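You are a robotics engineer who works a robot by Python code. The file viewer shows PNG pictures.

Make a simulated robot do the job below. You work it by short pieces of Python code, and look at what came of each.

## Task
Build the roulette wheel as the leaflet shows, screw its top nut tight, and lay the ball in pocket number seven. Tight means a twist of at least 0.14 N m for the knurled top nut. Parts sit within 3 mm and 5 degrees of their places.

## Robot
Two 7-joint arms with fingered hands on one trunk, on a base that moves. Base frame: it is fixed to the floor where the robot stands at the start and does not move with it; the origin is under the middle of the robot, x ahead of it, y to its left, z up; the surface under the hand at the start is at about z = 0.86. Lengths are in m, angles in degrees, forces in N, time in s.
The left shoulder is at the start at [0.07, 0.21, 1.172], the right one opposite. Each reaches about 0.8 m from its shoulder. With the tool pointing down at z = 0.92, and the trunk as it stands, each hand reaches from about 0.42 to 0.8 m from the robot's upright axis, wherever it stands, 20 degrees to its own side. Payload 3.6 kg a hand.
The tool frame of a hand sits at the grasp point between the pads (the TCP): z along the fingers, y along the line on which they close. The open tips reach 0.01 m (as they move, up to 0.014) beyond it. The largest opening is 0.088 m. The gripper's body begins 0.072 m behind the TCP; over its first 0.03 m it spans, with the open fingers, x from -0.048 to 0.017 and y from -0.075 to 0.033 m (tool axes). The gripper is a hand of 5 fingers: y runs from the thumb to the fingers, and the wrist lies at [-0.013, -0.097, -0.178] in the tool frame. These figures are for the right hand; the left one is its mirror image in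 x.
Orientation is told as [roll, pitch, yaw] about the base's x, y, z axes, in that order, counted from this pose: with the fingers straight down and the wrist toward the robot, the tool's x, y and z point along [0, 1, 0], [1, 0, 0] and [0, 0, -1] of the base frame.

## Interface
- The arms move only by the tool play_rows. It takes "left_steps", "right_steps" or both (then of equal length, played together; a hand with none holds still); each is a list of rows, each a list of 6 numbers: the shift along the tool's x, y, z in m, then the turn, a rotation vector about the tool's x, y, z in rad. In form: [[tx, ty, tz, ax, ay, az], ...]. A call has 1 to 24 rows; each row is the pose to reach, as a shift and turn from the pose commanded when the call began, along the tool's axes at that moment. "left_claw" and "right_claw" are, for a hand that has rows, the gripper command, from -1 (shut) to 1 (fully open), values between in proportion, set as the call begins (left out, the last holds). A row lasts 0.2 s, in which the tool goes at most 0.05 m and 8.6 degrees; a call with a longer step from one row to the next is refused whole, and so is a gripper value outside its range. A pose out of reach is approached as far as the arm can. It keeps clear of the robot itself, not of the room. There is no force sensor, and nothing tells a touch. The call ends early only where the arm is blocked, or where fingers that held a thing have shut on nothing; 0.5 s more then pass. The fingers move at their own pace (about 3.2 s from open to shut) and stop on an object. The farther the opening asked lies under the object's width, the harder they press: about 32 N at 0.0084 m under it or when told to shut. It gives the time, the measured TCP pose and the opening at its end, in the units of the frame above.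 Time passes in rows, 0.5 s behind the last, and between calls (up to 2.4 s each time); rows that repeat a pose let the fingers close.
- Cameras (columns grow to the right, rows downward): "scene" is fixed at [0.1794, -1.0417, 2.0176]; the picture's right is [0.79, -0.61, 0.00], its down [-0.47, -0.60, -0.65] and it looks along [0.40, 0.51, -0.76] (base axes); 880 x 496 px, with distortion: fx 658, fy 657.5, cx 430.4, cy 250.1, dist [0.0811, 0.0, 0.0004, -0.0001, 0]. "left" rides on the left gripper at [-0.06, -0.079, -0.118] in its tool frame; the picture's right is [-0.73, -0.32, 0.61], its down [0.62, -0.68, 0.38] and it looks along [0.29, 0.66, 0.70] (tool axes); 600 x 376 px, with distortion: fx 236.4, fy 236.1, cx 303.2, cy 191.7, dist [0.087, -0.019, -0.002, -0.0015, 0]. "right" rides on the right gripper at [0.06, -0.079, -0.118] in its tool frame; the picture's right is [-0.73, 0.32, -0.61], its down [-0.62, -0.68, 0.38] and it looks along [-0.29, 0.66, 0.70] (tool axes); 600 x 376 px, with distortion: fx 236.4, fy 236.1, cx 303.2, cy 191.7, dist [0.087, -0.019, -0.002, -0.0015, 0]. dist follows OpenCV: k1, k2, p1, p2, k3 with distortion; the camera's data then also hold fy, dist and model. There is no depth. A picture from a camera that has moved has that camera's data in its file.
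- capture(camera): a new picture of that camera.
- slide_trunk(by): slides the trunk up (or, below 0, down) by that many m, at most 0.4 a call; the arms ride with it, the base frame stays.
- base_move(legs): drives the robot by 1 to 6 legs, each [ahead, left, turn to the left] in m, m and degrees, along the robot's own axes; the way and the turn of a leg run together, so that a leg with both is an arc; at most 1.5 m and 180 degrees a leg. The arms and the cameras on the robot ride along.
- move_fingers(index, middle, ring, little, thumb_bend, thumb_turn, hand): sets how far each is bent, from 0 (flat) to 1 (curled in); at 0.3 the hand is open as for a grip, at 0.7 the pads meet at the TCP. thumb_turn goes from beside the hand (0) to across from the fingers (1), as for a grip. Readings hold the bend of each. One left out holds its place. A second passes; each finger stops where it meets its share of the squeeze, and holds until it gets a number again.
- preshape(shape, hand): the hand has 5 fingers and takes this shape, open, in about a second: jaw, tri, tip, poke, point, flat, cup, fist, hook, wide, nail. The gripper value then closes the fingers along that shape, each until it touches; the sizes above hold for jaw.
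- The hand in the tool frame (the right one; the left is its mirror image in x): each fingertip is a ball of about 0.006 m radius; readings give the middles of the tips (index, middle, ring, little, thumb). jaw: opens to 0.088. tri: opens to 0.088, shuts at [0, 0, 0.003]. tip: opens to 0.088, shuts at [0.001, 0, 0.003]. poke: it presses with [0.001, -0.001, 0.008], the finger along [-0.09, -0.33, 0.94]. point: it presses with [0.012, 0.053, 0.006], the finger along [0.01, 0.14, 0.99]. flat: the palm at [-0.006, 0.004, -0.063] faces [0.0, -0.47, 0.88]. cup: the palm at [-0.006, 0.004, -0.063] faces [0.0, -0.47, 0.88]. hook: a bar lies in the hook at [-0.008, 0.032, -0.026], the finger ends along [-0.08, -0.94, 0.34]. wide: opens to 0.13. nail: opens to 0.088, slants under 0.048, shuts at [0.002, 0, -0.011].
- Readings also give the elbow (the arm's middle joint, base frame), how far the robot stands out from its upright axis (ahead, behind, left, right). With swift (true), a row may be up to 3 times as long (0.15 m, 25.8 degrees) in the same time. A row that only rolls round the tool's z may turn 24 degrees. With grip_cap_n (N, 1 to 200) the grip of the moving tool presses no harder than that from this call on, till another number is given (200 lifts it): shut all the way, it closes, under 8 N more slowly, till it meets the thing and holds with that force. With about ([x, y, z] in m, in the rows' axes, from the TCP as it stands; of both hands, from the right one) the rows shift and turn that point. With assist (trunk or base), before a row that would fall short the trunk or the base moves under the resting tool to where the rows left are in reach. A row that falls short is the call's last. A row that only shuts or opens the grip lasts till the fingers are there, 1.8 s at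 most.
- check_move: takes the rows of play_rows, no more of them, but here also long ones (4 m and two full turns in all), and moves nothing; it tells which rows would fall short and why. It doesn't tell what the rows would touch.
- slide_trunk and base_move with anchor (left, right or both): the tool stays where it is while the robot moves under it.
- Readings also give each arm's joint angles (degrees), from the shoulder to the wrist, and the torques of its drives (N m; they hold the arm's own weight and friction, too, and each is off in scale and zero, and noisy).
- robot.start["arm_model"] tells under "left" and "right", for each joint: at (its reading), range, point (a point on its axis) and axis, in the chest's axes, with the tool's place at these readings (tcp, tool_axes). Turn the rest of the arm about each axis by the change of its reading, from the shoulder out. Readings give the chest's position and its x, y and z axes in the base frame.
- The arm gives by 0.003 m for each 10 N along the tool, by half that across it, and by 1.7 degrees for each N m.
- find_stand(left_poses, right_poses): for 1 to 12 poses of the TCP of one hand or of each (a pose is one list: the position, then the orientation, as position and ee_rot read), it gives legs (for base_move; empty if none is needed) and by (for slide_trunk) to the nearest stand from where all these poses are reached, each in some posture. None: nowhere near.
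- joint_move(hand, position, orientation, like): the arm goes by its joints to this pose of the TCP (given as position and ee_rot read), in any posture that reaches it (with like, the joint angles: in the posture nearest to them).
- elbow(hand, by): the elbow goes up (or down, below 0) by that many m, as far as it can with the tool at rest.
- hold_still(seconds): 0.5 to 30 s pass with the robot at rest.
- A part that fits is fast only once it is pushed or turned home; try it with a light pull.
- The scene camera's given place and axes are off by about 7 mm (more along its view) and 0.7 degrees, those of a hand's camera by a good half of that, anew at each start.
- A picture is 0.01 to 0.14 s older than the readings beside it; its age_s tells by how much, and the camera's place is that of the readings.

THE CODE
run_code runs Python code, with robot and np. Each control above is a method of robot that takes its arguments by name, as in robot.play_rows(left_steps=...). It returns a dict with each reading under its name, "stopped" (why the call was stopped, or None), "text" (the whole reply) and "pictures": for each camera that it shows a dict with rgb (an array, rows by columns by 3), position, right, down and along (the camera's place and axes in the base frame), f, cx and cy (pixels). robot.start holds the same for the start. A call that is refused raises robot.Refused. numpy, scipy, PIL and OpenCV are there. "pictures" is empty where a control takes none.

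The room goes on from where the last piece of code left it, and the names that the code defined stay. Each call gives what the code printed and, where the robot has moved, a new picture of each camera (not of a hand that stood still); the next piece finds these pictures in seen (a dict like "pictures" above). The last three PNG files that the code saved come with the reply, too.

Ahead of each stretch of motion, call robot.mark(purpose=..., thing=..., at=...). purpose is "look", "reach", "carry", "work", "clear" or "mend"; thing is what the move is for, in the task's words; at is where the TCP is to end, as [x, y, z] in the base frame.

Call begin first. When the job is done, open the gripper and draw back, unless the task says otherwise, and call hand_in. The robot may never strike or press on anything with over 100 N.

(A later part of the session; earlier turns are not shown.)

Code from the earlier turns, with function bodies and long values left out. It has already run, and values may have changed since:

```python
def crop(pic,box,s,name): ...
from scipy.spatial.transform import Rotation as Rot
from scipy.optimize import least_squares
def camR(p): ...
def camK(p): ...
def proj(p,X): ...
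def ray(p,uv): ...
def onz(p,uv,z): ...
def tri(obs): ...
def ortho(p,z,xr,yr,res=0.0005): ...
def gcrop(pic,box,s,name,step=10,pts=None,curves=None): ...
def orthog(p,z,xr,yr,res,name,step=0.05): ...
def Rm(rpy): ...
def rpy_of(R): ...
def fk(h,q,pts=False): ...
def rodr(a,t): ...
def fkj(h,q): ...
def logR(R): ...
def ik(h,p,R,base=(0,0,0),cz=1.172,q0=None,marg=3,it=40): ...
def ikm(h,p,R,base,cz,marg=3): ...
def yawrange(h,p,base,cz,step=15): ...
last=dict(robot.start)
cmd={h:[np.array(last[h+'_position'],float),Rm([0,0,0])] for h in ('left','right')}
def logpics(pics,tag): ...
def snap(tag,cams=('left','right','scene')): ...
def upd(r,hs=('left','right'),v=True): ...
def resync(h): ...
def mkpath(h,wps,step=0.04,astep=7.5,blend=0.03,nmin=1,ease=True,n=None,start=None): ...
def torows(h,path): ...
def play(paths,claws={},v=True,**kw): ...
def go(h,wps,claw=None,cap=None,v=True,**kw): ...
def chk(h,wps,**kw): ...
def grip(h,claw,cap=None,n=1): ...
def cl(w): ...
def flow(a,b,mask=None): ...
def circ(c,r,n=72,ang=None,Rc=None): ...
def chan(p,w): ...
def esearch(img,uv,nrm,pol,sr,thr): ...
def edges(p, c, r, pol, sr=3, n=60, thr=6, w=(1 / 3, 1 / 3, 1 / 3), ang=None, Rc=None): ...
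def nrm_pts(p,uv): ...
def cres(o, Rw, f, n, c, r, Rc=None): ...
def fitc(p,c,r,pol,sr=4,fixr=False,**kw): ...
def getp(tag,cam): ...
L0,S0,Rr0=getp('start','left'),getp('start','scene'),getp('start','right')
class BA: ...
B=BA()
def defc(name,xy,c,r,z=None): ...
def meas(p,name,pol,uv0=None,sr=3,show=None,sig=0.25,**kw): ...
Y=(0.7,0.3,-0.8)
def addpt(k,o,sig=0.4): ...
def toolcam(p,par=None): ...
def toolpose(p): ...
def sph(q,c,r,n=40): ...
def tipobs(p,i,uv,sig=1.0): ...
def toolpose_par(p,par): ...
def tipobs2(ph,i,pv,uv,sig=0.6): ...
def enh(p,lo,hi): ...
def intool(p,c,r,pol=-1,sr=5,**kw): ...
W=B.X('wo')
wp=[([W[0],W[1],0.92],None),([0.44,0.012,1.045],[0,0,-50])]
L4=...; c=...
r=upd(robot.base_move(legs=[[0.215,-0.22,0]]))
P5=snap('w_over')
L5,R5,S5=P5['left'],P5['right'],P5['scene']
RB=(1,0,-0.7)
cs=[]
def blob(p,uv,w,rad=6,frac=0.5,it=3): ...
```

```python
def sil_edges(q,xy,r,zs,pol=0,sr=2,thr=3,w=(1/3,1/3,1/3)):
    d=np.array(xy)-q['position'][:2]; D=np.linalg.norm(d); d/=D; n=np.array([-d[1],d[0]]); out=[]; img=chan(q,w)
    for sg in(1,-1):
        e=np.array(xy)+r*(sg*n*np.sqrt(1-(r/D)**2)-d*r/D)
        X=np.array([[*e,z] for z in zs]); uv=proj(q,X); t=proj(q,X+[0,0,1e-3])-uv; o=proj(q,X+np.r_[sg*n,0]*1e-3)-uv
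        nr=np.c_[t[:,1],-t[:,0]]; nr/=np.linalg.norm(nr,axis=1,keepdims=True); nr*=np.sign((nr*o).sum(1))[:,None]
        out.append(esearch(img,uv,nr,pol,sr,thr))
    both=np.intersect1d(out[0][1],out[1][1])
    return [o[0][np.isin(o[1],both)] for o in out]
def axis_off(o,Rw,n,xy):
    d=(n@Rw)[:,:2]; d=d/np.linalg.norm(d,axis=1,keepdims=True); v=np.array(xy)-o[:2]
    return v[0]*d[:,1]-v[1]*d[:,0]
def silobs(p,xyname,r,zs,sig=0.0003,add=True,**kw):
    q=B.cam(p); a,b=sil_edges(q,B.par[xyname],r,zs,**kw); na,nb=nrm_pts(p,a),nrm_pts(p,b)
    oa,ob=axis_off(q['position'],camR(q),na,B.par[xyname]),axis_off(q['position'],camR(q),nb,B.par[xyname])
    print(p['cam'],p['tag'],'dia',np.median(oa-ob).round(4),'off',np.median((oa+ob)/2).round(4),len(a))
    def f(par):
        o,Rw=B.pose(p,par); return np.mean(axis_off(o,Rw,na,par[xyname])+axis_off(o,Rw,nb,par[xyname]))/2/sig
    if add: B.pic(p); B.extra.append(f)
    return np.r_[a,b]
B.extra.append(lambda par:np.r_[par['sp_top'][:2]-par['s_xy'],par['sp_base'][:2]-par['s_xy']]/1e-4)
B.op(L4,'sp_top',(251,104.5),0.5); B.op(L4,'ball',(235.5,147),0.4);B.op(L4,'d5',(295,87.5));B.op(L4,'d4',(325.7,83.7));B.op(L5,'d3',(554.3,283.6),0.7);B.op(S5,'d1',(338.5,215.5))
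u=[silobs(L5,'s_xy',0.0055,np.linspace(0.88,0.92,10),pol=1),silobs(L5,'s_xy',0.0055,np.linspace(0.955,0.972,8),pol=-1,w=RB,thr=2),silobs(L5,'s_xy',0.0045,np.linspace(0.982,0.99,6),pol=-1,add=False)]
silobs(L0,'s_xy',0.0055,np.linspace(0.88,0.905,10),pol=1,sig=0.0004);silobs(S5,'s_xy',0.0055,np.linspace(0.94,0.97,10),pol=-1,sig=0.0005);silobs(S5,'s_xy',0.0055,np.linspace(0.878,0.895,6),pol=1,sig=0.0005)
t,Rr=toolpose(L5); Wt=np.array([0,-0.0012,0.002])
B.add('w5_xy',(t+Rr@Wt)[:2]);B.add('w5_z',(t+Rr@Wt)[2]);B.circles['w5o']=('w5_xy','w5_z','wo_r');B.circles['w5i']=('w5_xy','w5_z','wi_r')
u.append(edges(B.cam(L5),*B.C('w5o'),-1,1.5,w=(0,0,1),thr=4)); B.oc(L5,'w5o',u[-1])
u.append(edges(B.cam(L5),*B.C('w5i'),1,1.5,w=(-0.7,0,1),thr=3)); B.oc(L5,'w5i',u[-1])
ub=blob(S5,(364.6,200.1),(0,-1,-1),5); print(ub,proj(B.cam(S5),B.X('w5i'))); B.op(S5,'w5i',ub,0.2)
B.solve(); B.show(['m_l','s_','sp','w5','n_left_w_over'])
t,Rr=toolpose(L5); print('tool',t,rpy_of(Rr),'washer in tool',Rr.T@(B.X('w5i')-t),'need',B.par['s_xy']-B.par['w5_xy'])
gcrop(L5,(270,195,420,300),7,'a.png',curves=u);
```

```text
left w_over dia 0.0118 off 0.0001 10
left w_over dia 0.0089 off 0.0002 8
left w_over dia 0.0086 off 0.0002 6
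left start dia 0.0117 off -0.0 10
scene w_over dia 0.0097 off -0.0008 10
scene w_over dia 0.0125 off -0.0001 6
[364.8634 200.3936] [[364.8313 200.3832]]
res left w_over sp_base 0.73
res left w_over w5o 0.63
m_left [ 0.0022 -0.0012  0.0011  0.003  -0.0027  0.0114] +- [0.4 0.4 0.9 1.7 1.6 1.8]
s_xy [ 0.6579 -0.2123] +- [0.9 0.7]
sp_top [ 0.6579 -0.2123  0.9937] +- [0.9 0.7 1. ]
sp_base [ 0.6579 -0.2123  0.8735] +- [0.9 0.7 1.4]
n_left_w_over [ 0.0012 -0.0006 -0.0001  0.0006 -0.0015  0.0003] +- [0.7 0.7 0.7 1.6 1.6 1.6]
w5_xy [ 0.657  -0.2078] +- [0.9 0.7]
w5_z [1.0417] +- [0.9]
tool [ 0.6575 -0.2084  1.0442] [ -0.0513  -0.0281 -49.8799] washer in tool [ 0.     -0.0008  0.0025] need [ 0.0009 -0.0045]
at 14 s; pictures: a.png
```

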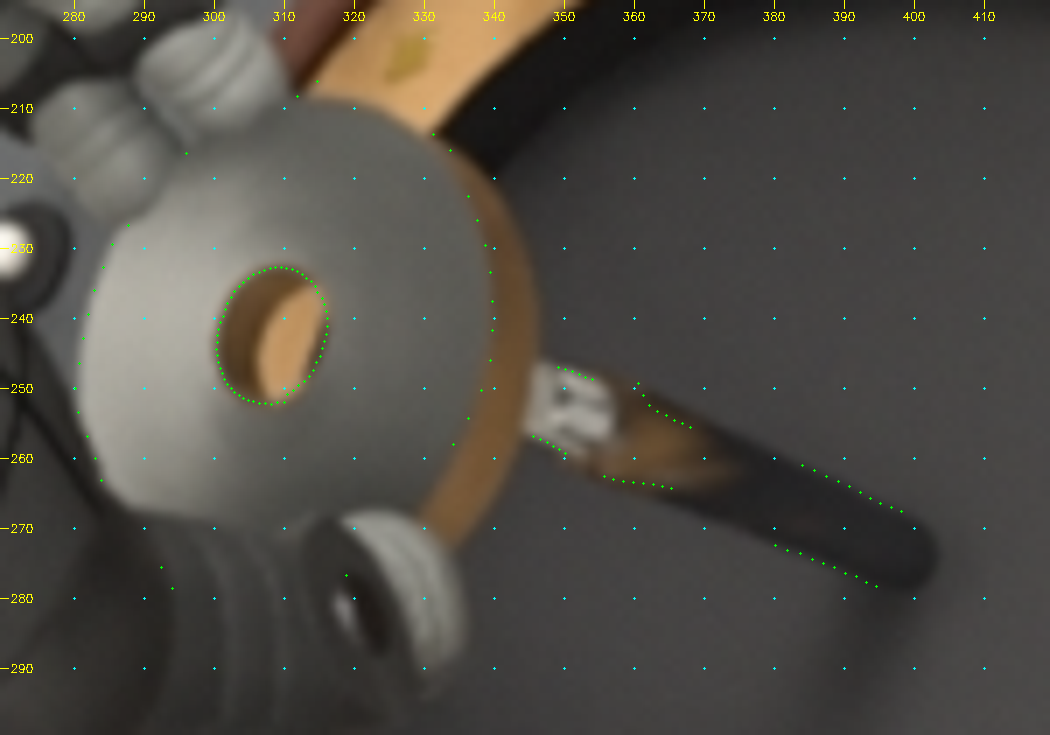

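```python
cmd['left']=list(toolpose(L5)); cmd['right']=list(toolpose(R5))
d=B.par['s_xy']-B.par['w5_xy']; p=cmd['left'][0]+np.r_[d,0]
go('left',[([p[0],p[1],1.02],None),([p[0],p[1],0.9962],None)],step=0.015,blend=0.005)
P6=snap('w_tip',('left','scene')); L6=P6['left']
def locate(p,full=False):
    # pose of this picture from the bowl ring, the rest of the fit held fixed
    k=B.pic(p); q=B.cam(p); c,r=B.C('tri')
    _,_,uv,sd=fitc(q,c,r,1,4,n=120,thr=12,w=RB); n=nrm_pts(p,uv); B.oc(p,'tri',uv)
    obs=[o for o in B.obs if o[1] is p]
    def f(x):
        B.par[k]=x; return np.r_[np.concatenate([B.ores(o,B.par) for o in obs]),x/B.prior[k][1]]
    B.par[k]=least_squares(f,B.par[k].copy(),x_scale=1e-3,diff_step=None).x
    t,Rr=toolpose(p); print('located',t,rpy_of(Rr).round(2),'vs cmd',((t-cmd[p['cam']][0])*1000).round(1),len(uv),sd.round(2)); return t,Rr
t,Rr=locate(L6); Wt=np.array([0,-0.0008,0.0025]); print('need',B.par['s_xy']-(t+Rr@Wt)[:2])
q=B.cam(L6); SP=B.X('sp_top')
gcrop(L6,(280,215,360,275),14,'a.png',step=0,curves=[proj(q,circ(SP,0.004,24)),proj(q,circ(t+Rr@Wt,0.0062,24))]);
gcrop(P6['scene'],(340,195,400,260),12,'b.png',step=0);
```

```text
left pos [0.6587, -0.2128, 0.9977] rot [-0.1, -0.1, -50.0] gap 0.0373 d(mm) [0.3 0.2 1.5] q [101.7, 37.1, -101.8, 122.4, 70.2, -51.7, 44.3] t 15.2
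located [ 0.6578 -0.212   0.9976] [ -0.01  -0.04 -49.79] vs cmd [-0.6  1.   1.4] 68 0.11
need [ 0.0006 -0.001 ]
at 15 s; pictures: scene, left, a.png, b.png
```

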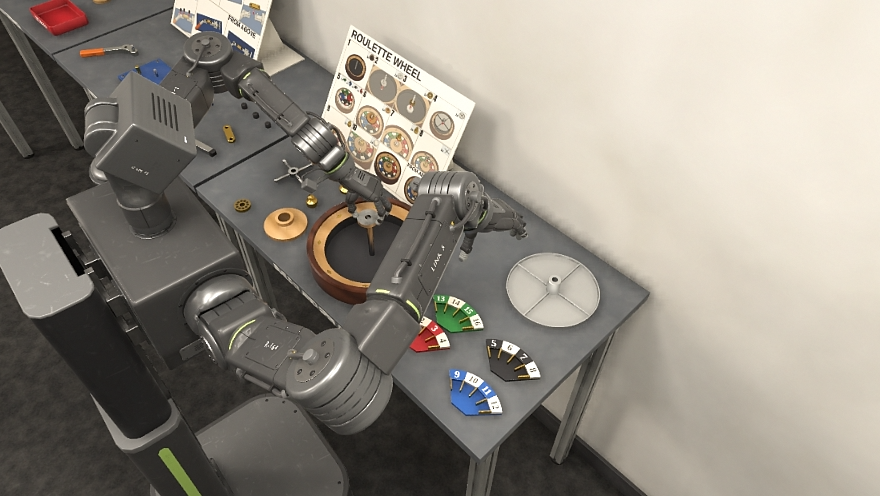

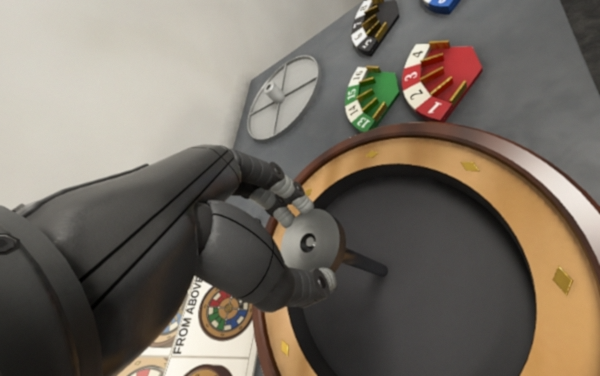

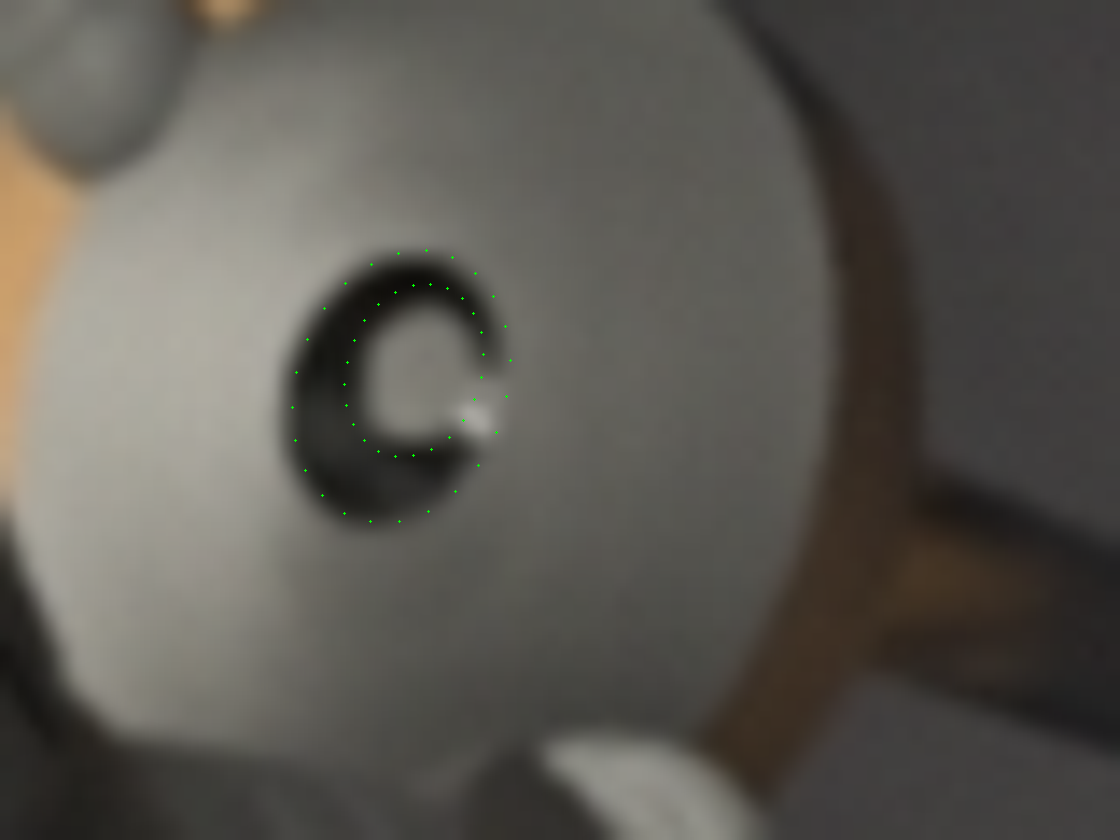

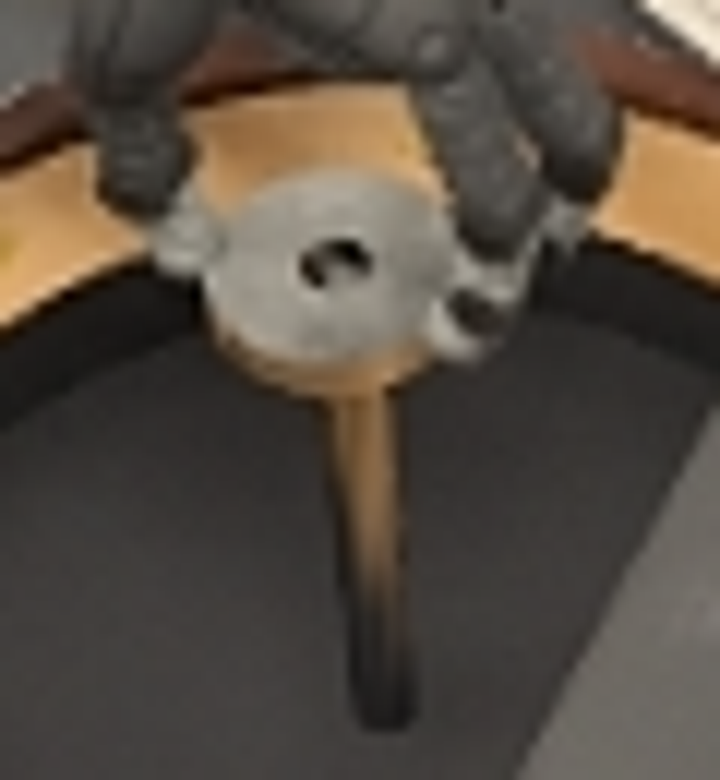

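```python
d=B.par['s_xy']-(t+Rr@Wt)[:2]; p=cmd['left'][0]+np.r_[d,0]
print(last['left_joint torques'])
go('left',[([p[0],p[1],0.992],None),([p[0],p[1],0.974],None)],step=0.006,blend=0.001)
print(last['left_joint torques'],last['left_fingertips'])
P7=snap('w_sh',('left','scene')); L7=P7['left']
t,Rr=locate(L7); print('need',B.par['s_xy']-(t+Rr@Wt)[:2])
q=B.cam(L7)
gcrop(L7,(250,190,370,290),9,'a.png',step=0,curves=[proj(q,circ(SP,0.004,24)),proj(q,circ(t+Rr@Wt,0.0062,24)),proj(q,circ(t+Rr@Wt,0.023,48))]);
```

```text
[12.38, -0.29, 5.89, 0.01, -0.22, 0.53, 0.27]
left pos [0.6583, -0.2152, 0.977] rot [-0.2, -0.1, -49.9] gap 0.0376 d(mm) [-0.7 -1.3  3. ] q [98.8, 36.6, -103.0, 122.1, 65.7, -50.7, 45.8] t 16.7
[12.41, -0.2, 5.96, 0.43, -0.23, 0.5, 0.29] [[-0.0074, 0.0252, 0.0029], [0.008, 0.0255, 0.0021], [0.0205, -0.0037, -0.0556], [0.0313, -0.0041, -0.0593], [0.0002, -0.0256, 0.0019]]
located [ 0.658  -0.2133  0.975 ] [ -0.13  -0.03 -49.89] vs cmd [-1.   0.6  1. ] 68 0.12
need [0.0004 0.0004]
at 17 s; pictures: scene, left, a.png
```

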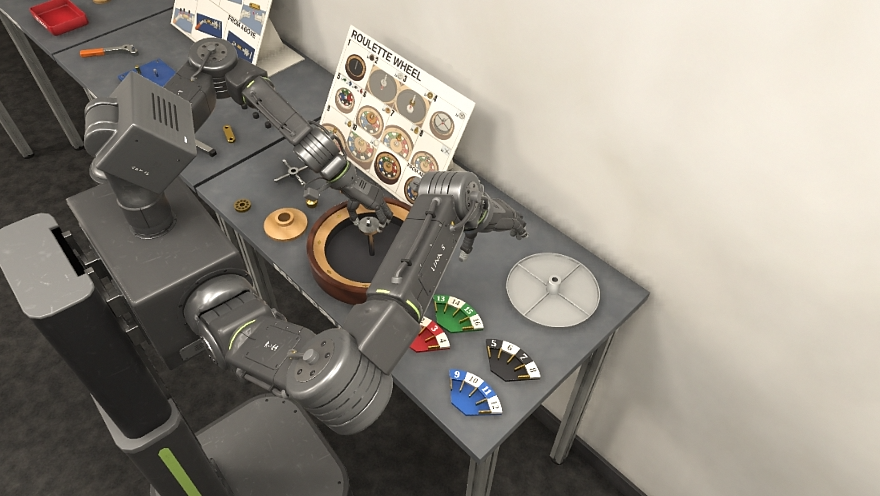

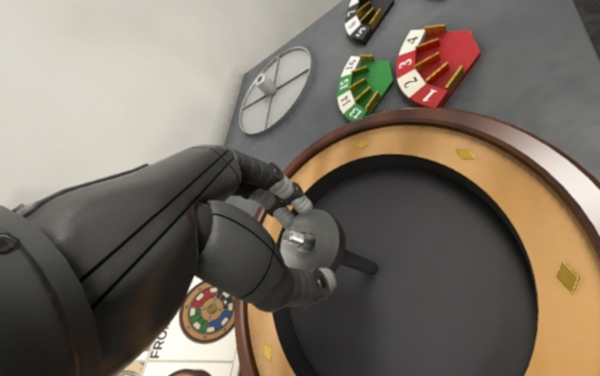

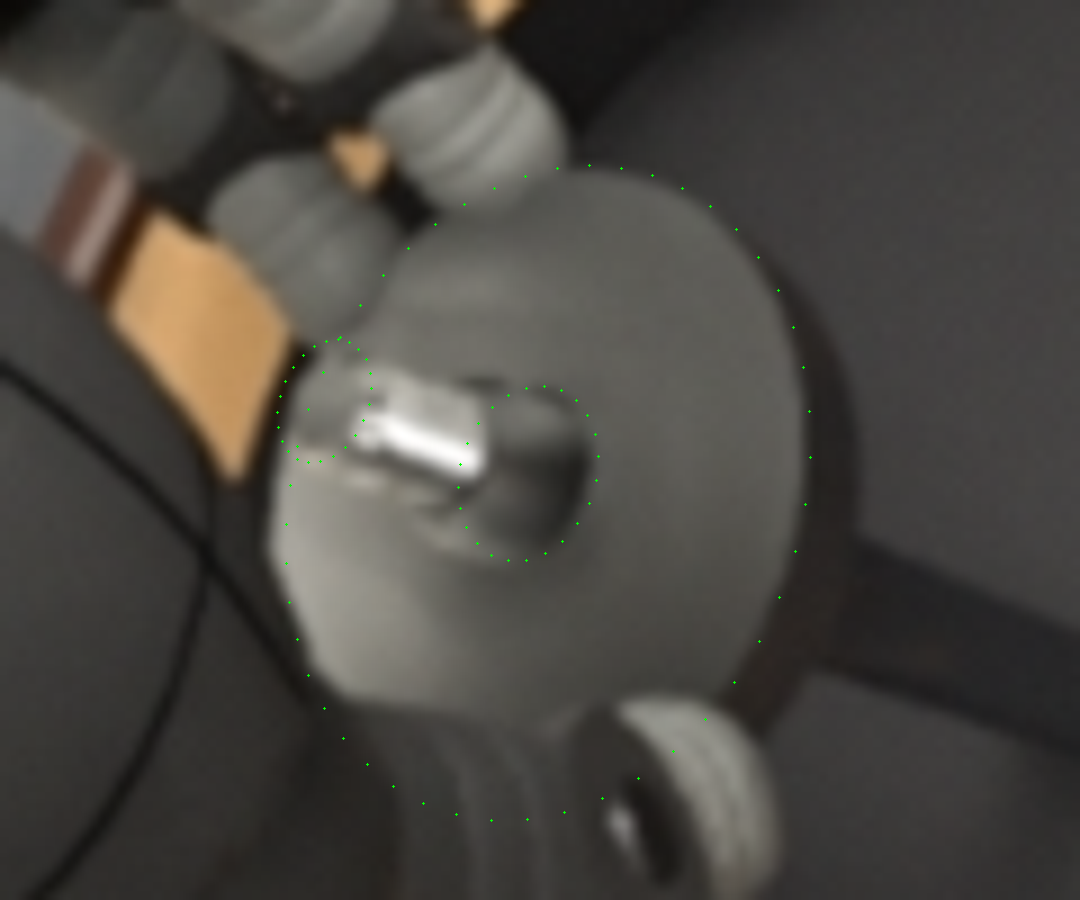

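```python
p=cmd['left'][0]+[0.0005,0.0003,0]
robot.mark(purpose='carry',thing='steel washer',at=[0.658,-0.212,0.939])
go('left',[([p[0],p[1],0.9385],None)],step=0.012)
print(last['left_joint torques'],last['left_fingertips'])
P8=snap('w_dn',('left','scene')); L8=P8['left']
t,Rr=locate(L8); print('need',B.par['s_xy']-(t+Rr@Wt)[:2])
q=B.cam(L8)
gcrop(L8,(220,170,370,290),7,'a.png',step=0,curves=[proj(q,circ(SP,0.004,24)),proj(q,circ(t+Rr@Wt,0.0062,24)),proj(q,circ(t+Rr@Wt,0.023,48))]);
gcrop(P8['scene'],(320,170,410,270),10,'b.png',step=0,pts=proj(B.cam(S0),SP));
```

```text
left pos [0.6575, -0.2157, 0.9404] rot [0.0, -0.1, -50.1] gap 0.0383 d(mm) [-2.  -2.1  1.9] q [95.0, 36.0, -105.8, 121.2, 59.4, -48.4, 48.0] t 18.1
[12.57, -0.19, 5.8, 0.8, -0.21, 0.45, 0.29] [[-0.0069, 0.0243, 0.0021], [0.008, 0.0255, 0.0021], [0.0205, -0.0037, -0.0556], [0.0313, -0.0041, -0.0593], [0.0002, -0.0256, 0.0019]]
located [ 0.6587 -0.2135  0.9398] [  0.    -0.01 -49.89] vs cmd [-0.8  0.2  1.3] 65 0.14
need [-0.0003  0.0005]
at 18 s; pictures: scene, left, a.png, b.png
```

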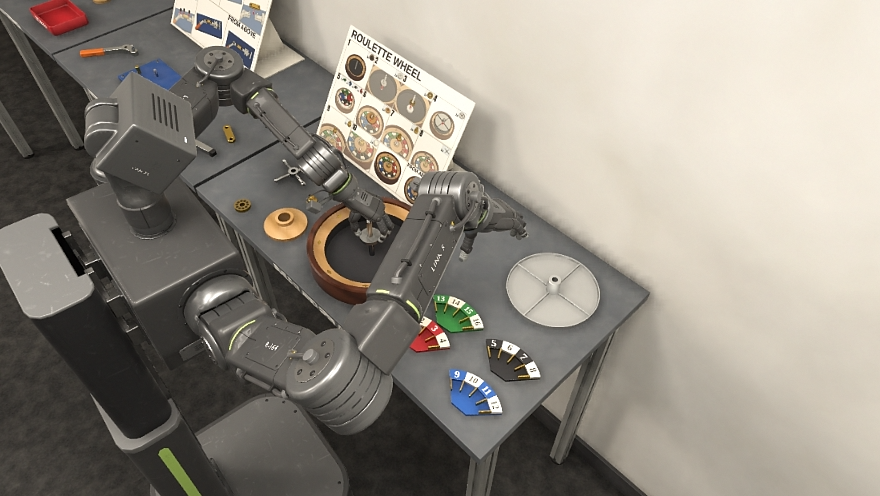

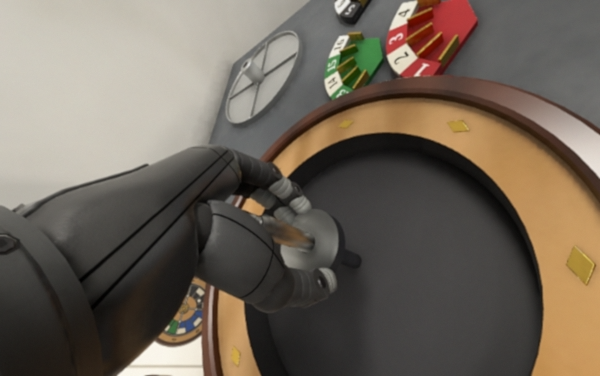

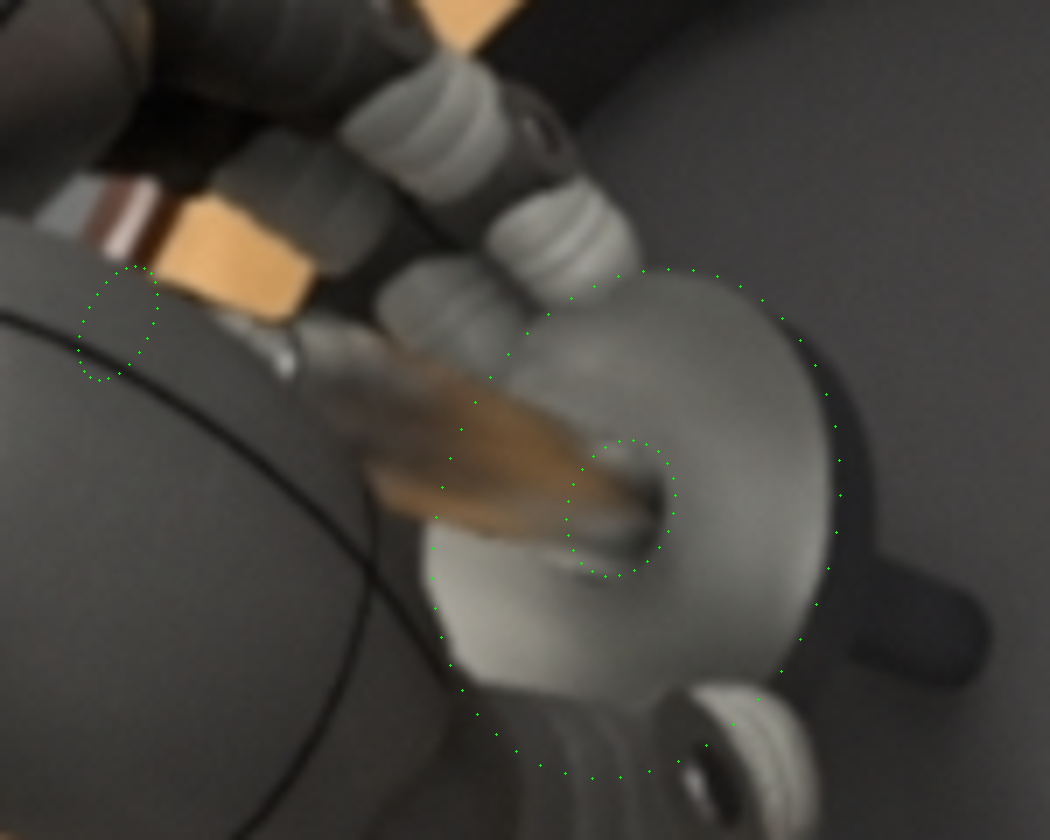

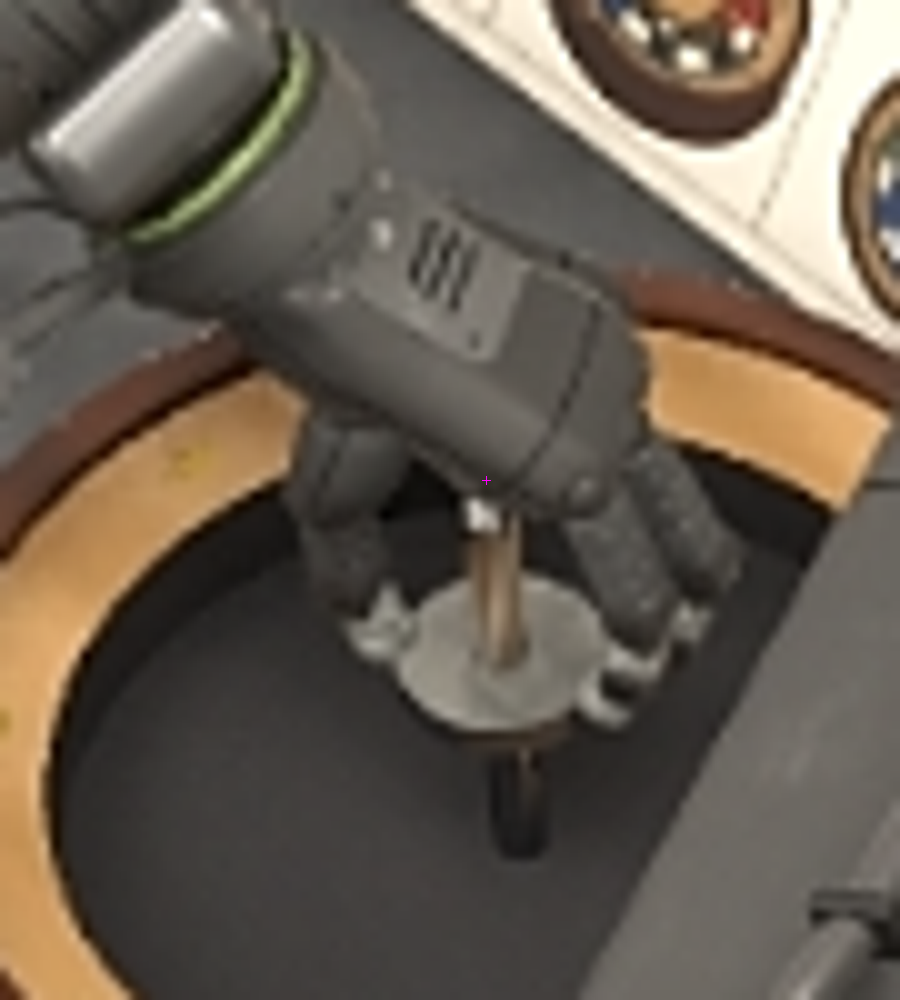

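```python
robot.mark(purpose='clear',thing='steel washer',at=[0.658,-0.212,1.02])
SPC=cmd['left'][0].copy()
grip('left',cl(0.054))
Bx=B.X('bo'); print(Bx)
wp=[([SPC[0],SPC[1],1.035],None),([0.61,0.0,1.0],[0,0,-50]),([Bx[0],Bx[1],0.93],[0,0,-50]),([Bx[0],Bx[1],0.885],None)]
r=chk('left',wp,blend=0.025)
Pq=snap('w_rel',('left',)); gcrop(Pq['left'],(250,170,420,320),6,'a.png',step=0);
base=(0.2191,-0.2224,0.0); q=last['left_joint angles']
for p_,R__ in mkpath('left',wp,blend=0.025):
    q,e=ik('left',p_,R__,base,1.1713,q); print(p_.round(3),q.round(0),round(e,1))
```

```text
left pos [0.6593, -0.215, 0.9399] rot [-0.1, -0.2, -49.8] gap 0.0539 d(mm) [-0.2 -1.4  1.4] q [94.9, 35.9, -105.8, 121.1, 59.3, -48.4, 48.0] t 19.8
[0.5007 0.1073 0.8669]
every row is in reach
left fingertips at the last pose, as now bent (base frame): [[0.515, 0.078, 0.882], [0.527, 0.087, 0.882], [0.512, 0.125, 0.932], [0.519, 0.132, 0.937], [0.478, 0.133, 0.882]]
[ 0.66  -0.214  0.96 ] [  97.   37. -105.  121.   63.  -49.   46.] 0.0
[ 0.66  -0.214  0.999] [ 102.   37. -102.  122.   71.  -51.   44.] 0.1
[ 0.658 -0.206  1.029] [ 106.   39. -100.  122.   77.  -53.   41.] 0.0
[ 0.65  -0.173  1.028] [ 106.   46. -101.  126.   78.  -53.   37.] 0.0
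[ 0.641 -0.135  1.022] [ 106.   54. -102.  130.   79.  -52.   32.] 0.1
[ 0.633 -0.098  1.016] [ 106.   62. -103.  132.   81.  -51.   25.] 0.1
[ 0.624 -0.06   1.01 ] [ 106.   70. -104.  134.   85.  -51.   17.] 0.1
[ 0.615 -0.022  1.004] [ 106.   78. -105.  134.   88.  -51.    7.] 0.1
[0.599 0.01  0.993] [ 106.   86. -106.  136.   91.  -52.   -1.] 0.1
[0.574 0.035 0.977] [ 104.   95. -108.  138.   92.  -52.   -8.] 0.1
[0.549 0.06  0.961] [ 103.  103. -109.  139.   93.  -52.  -17.] 0.1
[0.524 0.085 0.945] [ 101.  111. -111.  140.   95.  -53.  -26.] 0.1
[0.503 0.105 0.924] [  99.  117. -113.  138.   96.  -52.  -35.] 0.1
[0.501 0.107 0.899] [  98.  116. -118.  137.   94.  -47.  -37.] 0.0
[0.501 0.107 0.885] [  98.  115. -121.  136.   93.  -45.  -38.] 0.0
at 20 s; pictures: scene, left, a.png
```

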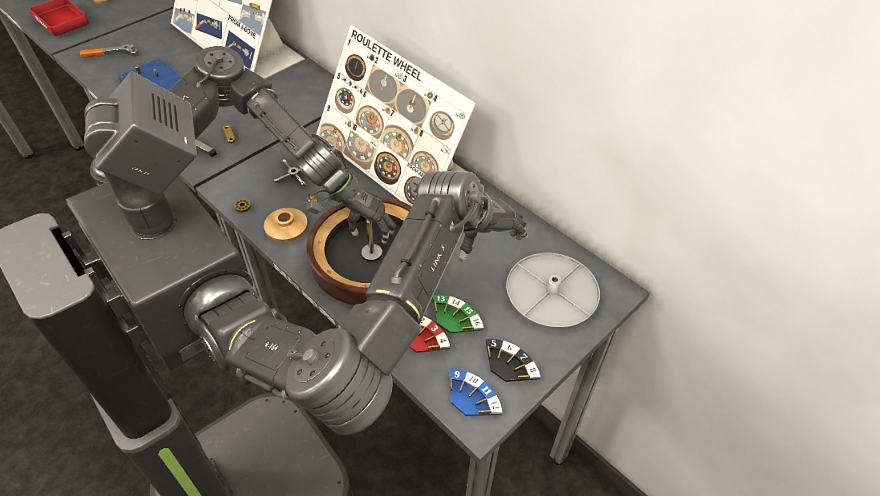

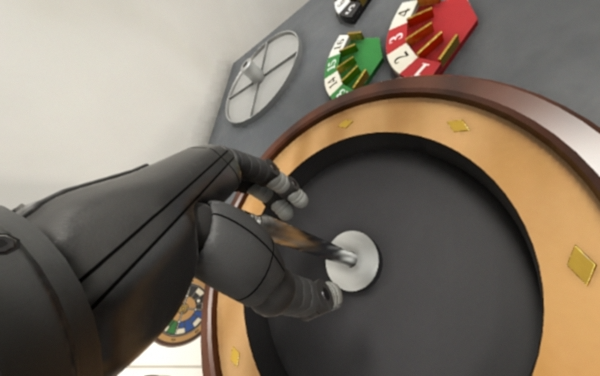

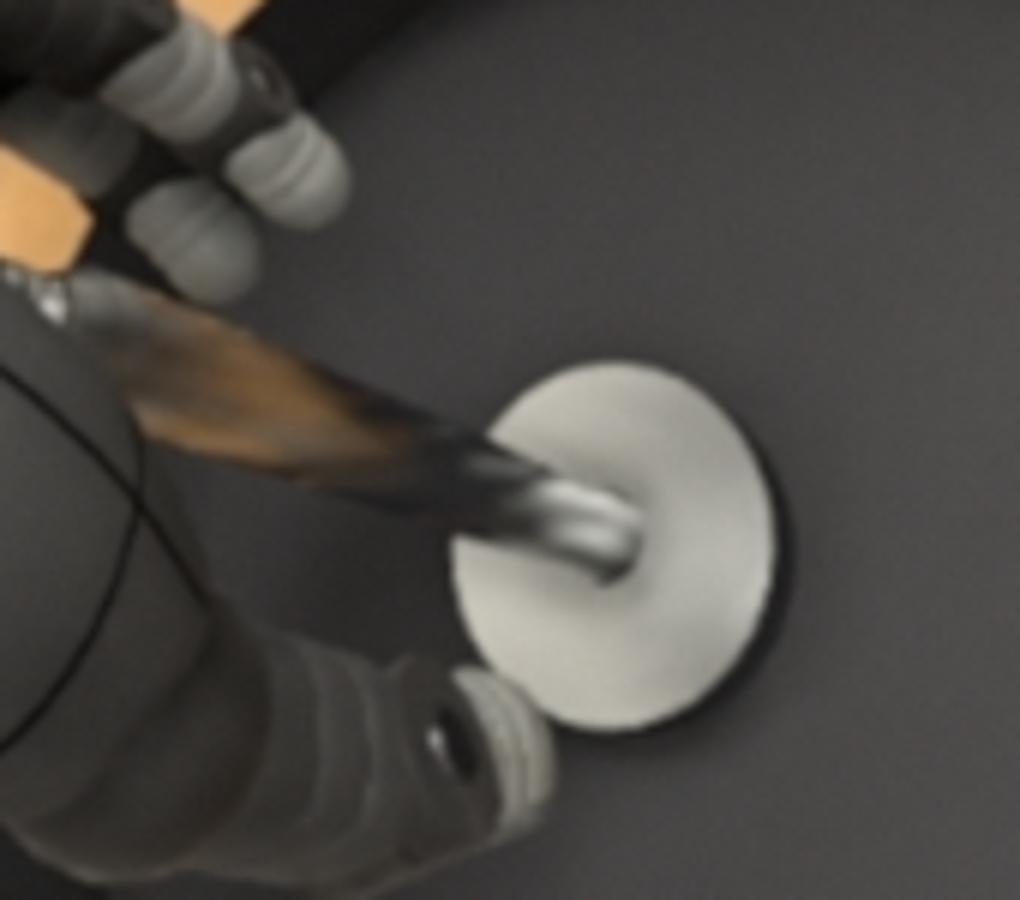

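```python
Lq=Pq['left']; locate(Lq); print(fitc(B.cam(Lq),[*B.par['s_xy'],0.881],B.C('wo')[1],-1,3,fixr=True)[0])
robot.mark(purpose='reach',thing='brass bearing',at=[0.501,0.107,0.87])
go('left',wp,blend=0.025)
L9=snap('b_hover',('left',))['left']
c,uv=intool(L9,[0,0,0.018],B.C('bo')[1],sr=7,w=Y)
gcrop(L9,(240,160,380,330),5,'a.png',curves=[uv]); print(toolpose(L9)[0],cmd['left'][0],last['left_elbow'])
```

```text
located [ 0.6589 -0.2135  0.9392] [ -0.06   0.02 -49.81] vs cmd [-0.6  0.1  0.7] 64 0.13
[ 0.6582 -0.2125  0.8816]
left pos [0.4993, 0.1072, 0.8841] rot [-0.1, -0.3, -50.0] gap 0.0541 d(mm) [-1.4 -0.1 -0.9] q [96.4, 114.9, -120.1, 135.8, 93.0, -43.4, -38.2] t 23.3
in tool (mm) [ 1.96  3.05 17.98] 60 0.14
[0.4971 0.1082 0.8839] [0.5007 0.1073 0.885 ] [0.1798, 0.2786, 1.1459]
at 23 s; pictures: scene, left, a.png
```

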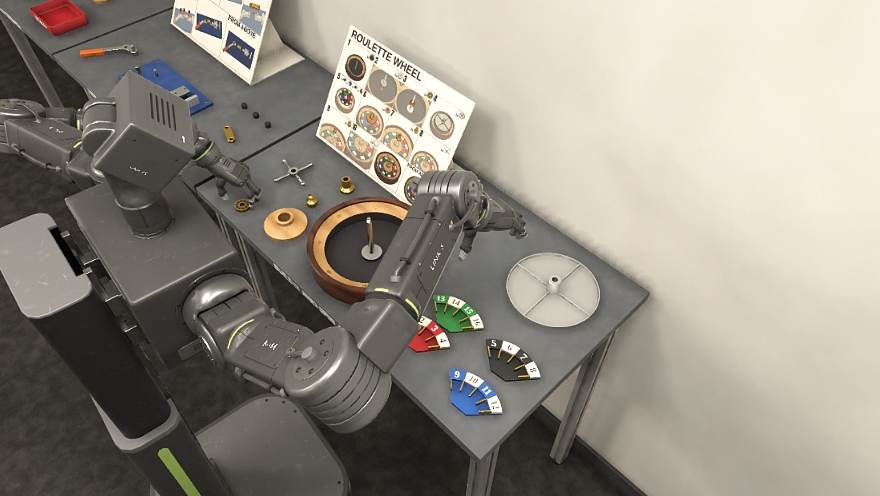

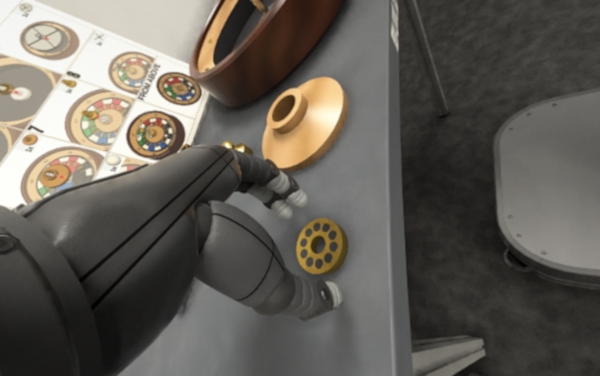

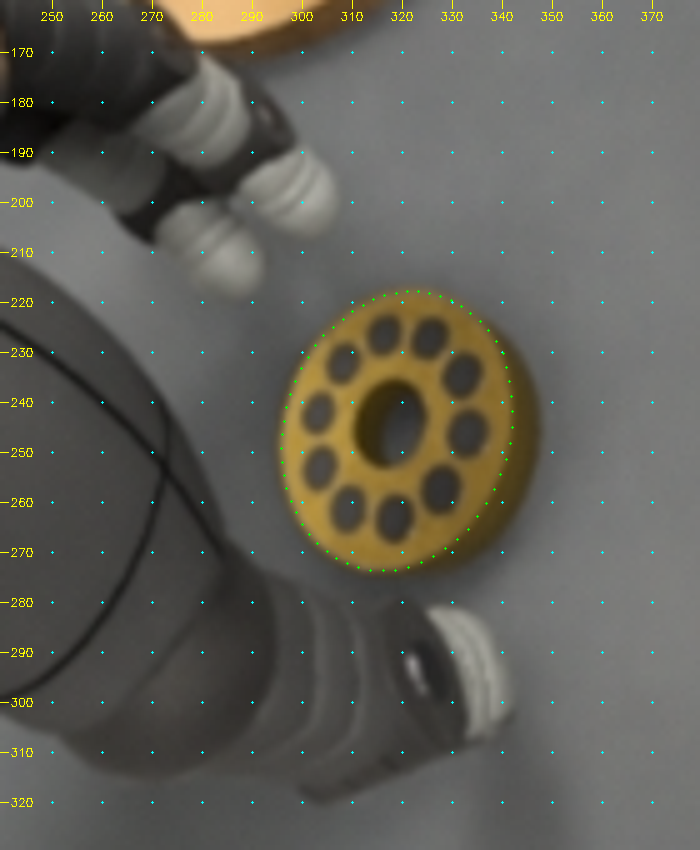

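```python
meas(L9,'bo',-1,(317.7,244.4),w=Y);meas(L9,'ci',1,sr=4);meas(L9,'co',-1,sr=4,w=(1,0,0))
B.solve()
cmd['left']=list(toolpose(L9)); Bx=B.X('bo'); print(cmd['left'][0],Bx,cmd['left'][1].T@(Bx-cmd['left'][0]))
g=Bx-Rm([0,0,-50])@np.array([0,-0.0008,0.0015])
go('left',[(g+[0,0,0.007],[0,0,-50]),(g,None)],step=0.009,blend=0.003)
grip('left',-1,cap=10)
print(last['left_fingertips'],last['left_joint torques'])
L10=snap('b_grip',('left',))['left']
c,uv=intool(L10,[0,0,0.002],B.C('bo')[1],sr=4,w=Y)
gcrop(L10,(240,160,380,330),5,'a.png',curves=[uv]);
```

```text
left b_hover bo [0.4997 0.1072 0.8669] 0.01915 60 0.12
left b_hover ci [ 0.5516 -0.0089  0.8894] 0.01411 60 0.05
left b_hover co [ 0.5517 -0.0092  0.8682] 0.05036 47 0.12
res left w_over sp_base 0.73
res left w_over w5o 0.63
[0.4973 0.1084 0.8844] [0.5004 0.1074 0.867 ] [0.0018 0.0028 0.0175]
left pos [0.5023, 0.1042, 0.8703] rot [0.3, -0.2, -50.4] gap 0.0541 d(mm) [ 1.4 -2.6  1.8] q [97.3, 112.8, -124.1, 134.6, 90.5, -40.6, -37.8] t 24.3
left pos [0.5018, 0.1041, 0.8706] rot [0.2, -0.1, -50.2] gap 0.0289 d(mm) [ 0.9 -2.7  2.1] q [97.3, 112.9, -124.0, 134.6, 90.7, -40.8, -37.8] t 26.4
[[-0.0072, 0.0183, 0.0026], [0.008, 0.0185, 0.0031], [0.0214, -0.0059, -0.051], [0.0299, -0.0054, -0.0561], [0.0019, -0.0247, 0.0021]] [0.85, -1.84, 3.47, 1.69, 0.15, 0.3, 0.23]
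in tool (mm) [ 0.92 -2.3   3.23] 33 0.2
at 26 s; pictures: scene, left, a.png
```

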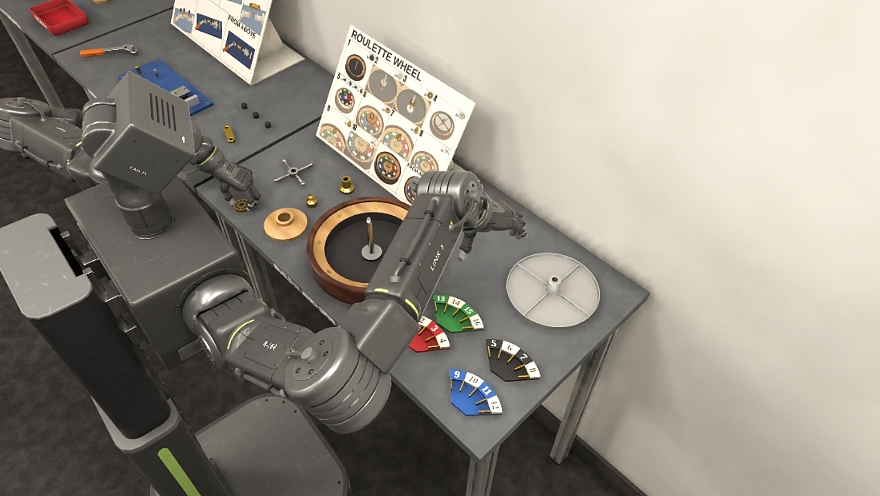

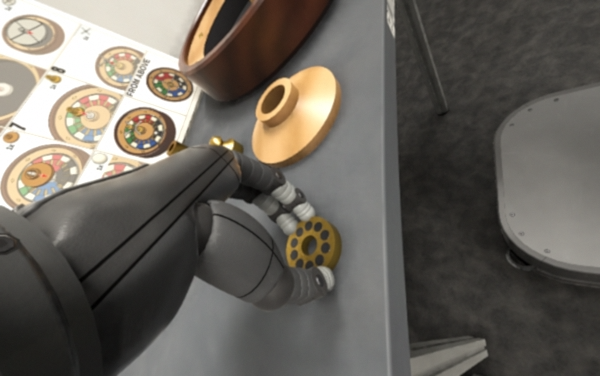

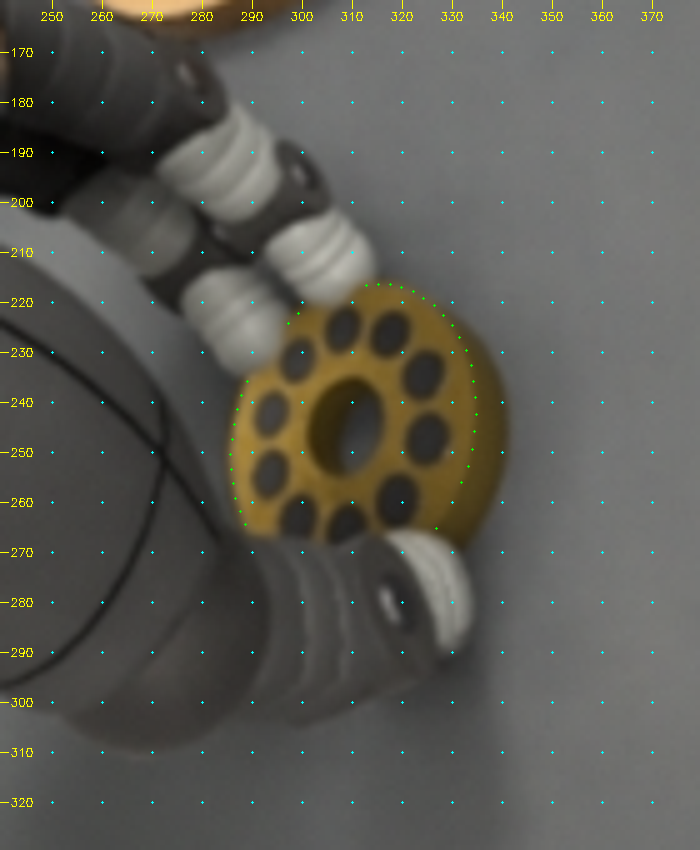

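```python
Bt=c.copy(); SP=B.X('sp_top'); sx=B.par['s_xy'].copy()
tg=np.r_[sx,0]-Rm([0,0,-50])@np.r_[Bt[:2],0]
p0=cmd['left'][0]
robot.mark(purpose='carry',thing='brass bearing',at=[0.658,-0.212,0.939])
go('left',[([p0[0],p0[1],0.93],None),([0.61,0.0,1.0],None),([tg[0],tg[1],1.04],None),([tg[0],tg[1],1.011],None)],step=0.035,blend=0.02)
L11=snap('b_over',('left',))['left']
t,Rr=locate(L11); Bt,uv=intool(L11,Bt,B.C('bo')[1],pol=0,sr=2,w=Y); print('need',sx-(t+Rr@Bt)[:2])
gcrop(L11,(250,190,400,300),6,'a.png',step=0,curves=[uv]);
```

```text
left pos [0.6581, -0.2173, 1.0109] rot [0.1, 0.1, -50.3] gap 0.0289 d(mm) [-0.1 -2.6 -0.1] q [104.3, 36.1, -101.8, 121.8, 73.0, -51.8, 43.7] t 30.1
located [ 0.6574 -0.2165  1.0108] [  0.11   0.09 -50.21] vs cmd [-0.8 -1.8 -0.2] 68 0.09
in tool (mm) [2.01 0.44 7.23] 17 0.2
need [-0.0018  0.0032]
at 30 s; pictures: scene, left, a.png
```

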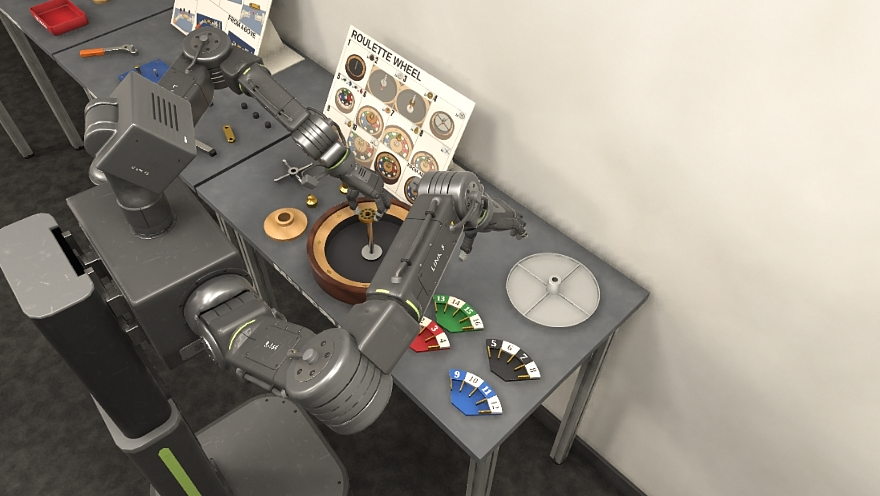

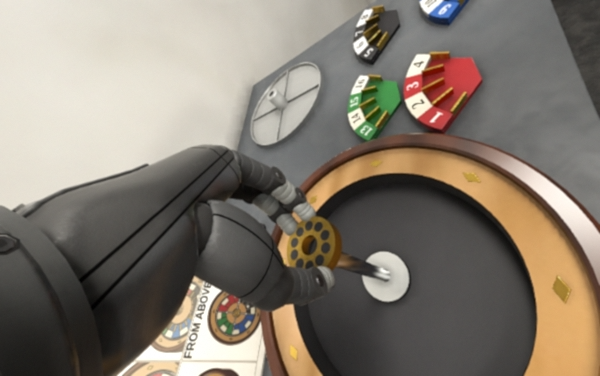

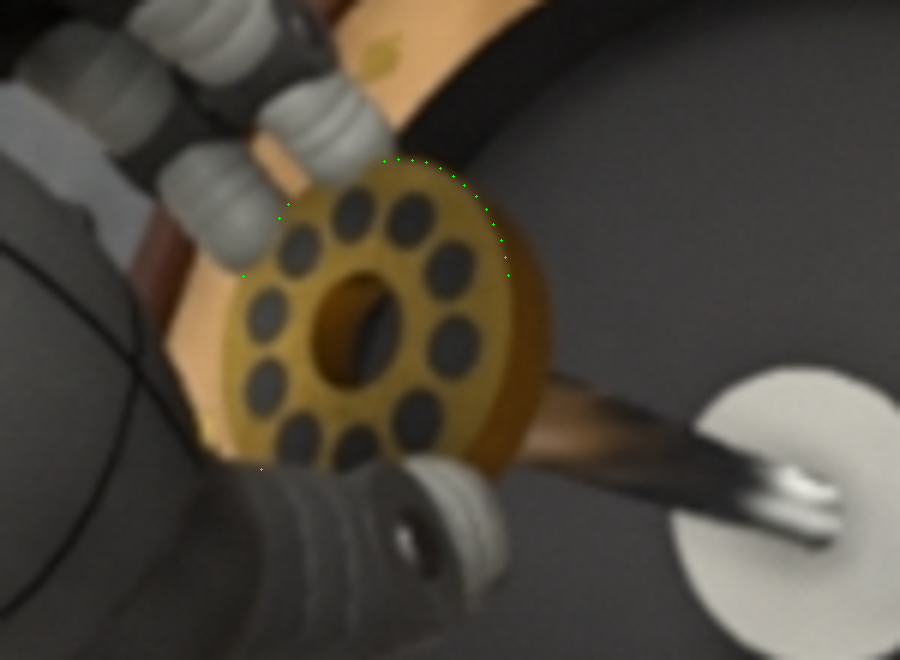

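```python
def dots(p,uvs): return np.array([blob(p,u,(-0.5,-0.5,0.3),6,0.6) for u in uvs])
d9=dots(L9,[(303.5,253),(303.2,242),(308.3,232),(316.5,226.5),(325.5,227),(332,234.5),(333,246),(327.8,257.5),(318.5,263),(309,261.3)])
X9=onz(B.cam(L9),d9,B.X('bo')[2]); rd=np.linalg.norm(X9-X9.mean(0),axis=1); print(rd,X9.mean(0)-B.X('bo'))
for p in(L10,L11):
    d_=dots(p,[(293.7,254.4),(294,242.3),(299.3,231.5),(308.3,225.4),(318,226.5),(324.4,234.7),(325.2,247.4),(319,259.5)])
    q=toolcam(p); X=onz(q,d_,0.003); a=np.arctan2(X[:,1]+0.002,X[:,0]-0.001); sg=np.sign(np.sin(a[1]-a[0])); aa=a[0]+sg*np.arange(8)*np.pi/5
    M=np.c_[np.cos(aa),np.sin(aa),0*aa]*rd.mean()
    so=least_squares(lambda x:(proj(q,x[:3]+Rot.from_rotvec(x[3:]).apply(M))-d_).ravel(),[0.001,-0.002,0.003,0,0,0],x_scale=[1e-3]*3+[0.05]*3)
    print(so.x[:3]*1000,np.degrees(so.x[3:]),so.fun.std())
Bt=so.x[:3]; print('need',sx-(t+Rr@Bt)[:2])
```

```text
[0.0129 0.013  0.013  0.0129 0.0129 0.0128 0.0128 0.0129 0.0129 0.0129] [-0.0001 -0.      0.    ]
[-0.0768 -3.3392  1.4422] [ 0.5533 -1.0975  2.5081] 0.12173394807147153
[-0.2592 -3.3962  1.4158] [ 0.4971 -1.0906  2.6468] 0.09158011215789162
need [0.0024 0.0017]
at 30 s; pictures: none, as the robot has not moved
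```

```python
Bt=np.array([0,-0.0031,0.0018]); cmd['left']=[t,Rr]
tg=np.r_[sx,0]-Rm([0,0,-50])@np.r_[Bt[:2],0]+[0.0003,0,0]
go('left',[([tg[0],tg[1],1.006],[0,0,-50]),([tg[0],tg[1],0.9945],None)],step=0.007,blend=0.002)
L12=snap('b_tip',('left',))['left']
t,Rr=locate(L12); print('need',sx-(t+Rr@Bt)[:2])
q=B.cam(L12)
gcrop(L12,(280,215,360,275),12,'a.png',step=0,curves=[proj(q,circ(SP,0.004,24)),proj(q,circ(t+Rr@Bt,0.0062,24))]);
```

```text
left pos [0.6613, -0.2161, 0.995] rot [0.2, 0.0, -50.3] gap 0.0289 d(mm) [ 1.6 -1.4  0.5] q [102.2, 36.3, -102.8, 121.4, 70.3, -50.8, 43.9] t 31.3
located [ 0.6611 -0.2145  0.9945] [  0.2    0.15 -50.24] vs cmd [ 1.4  0.2 -0. ] 69 0.08
need [-0.0017 -0.0002]
at 31 s; pictures: scene, left, a.png
```

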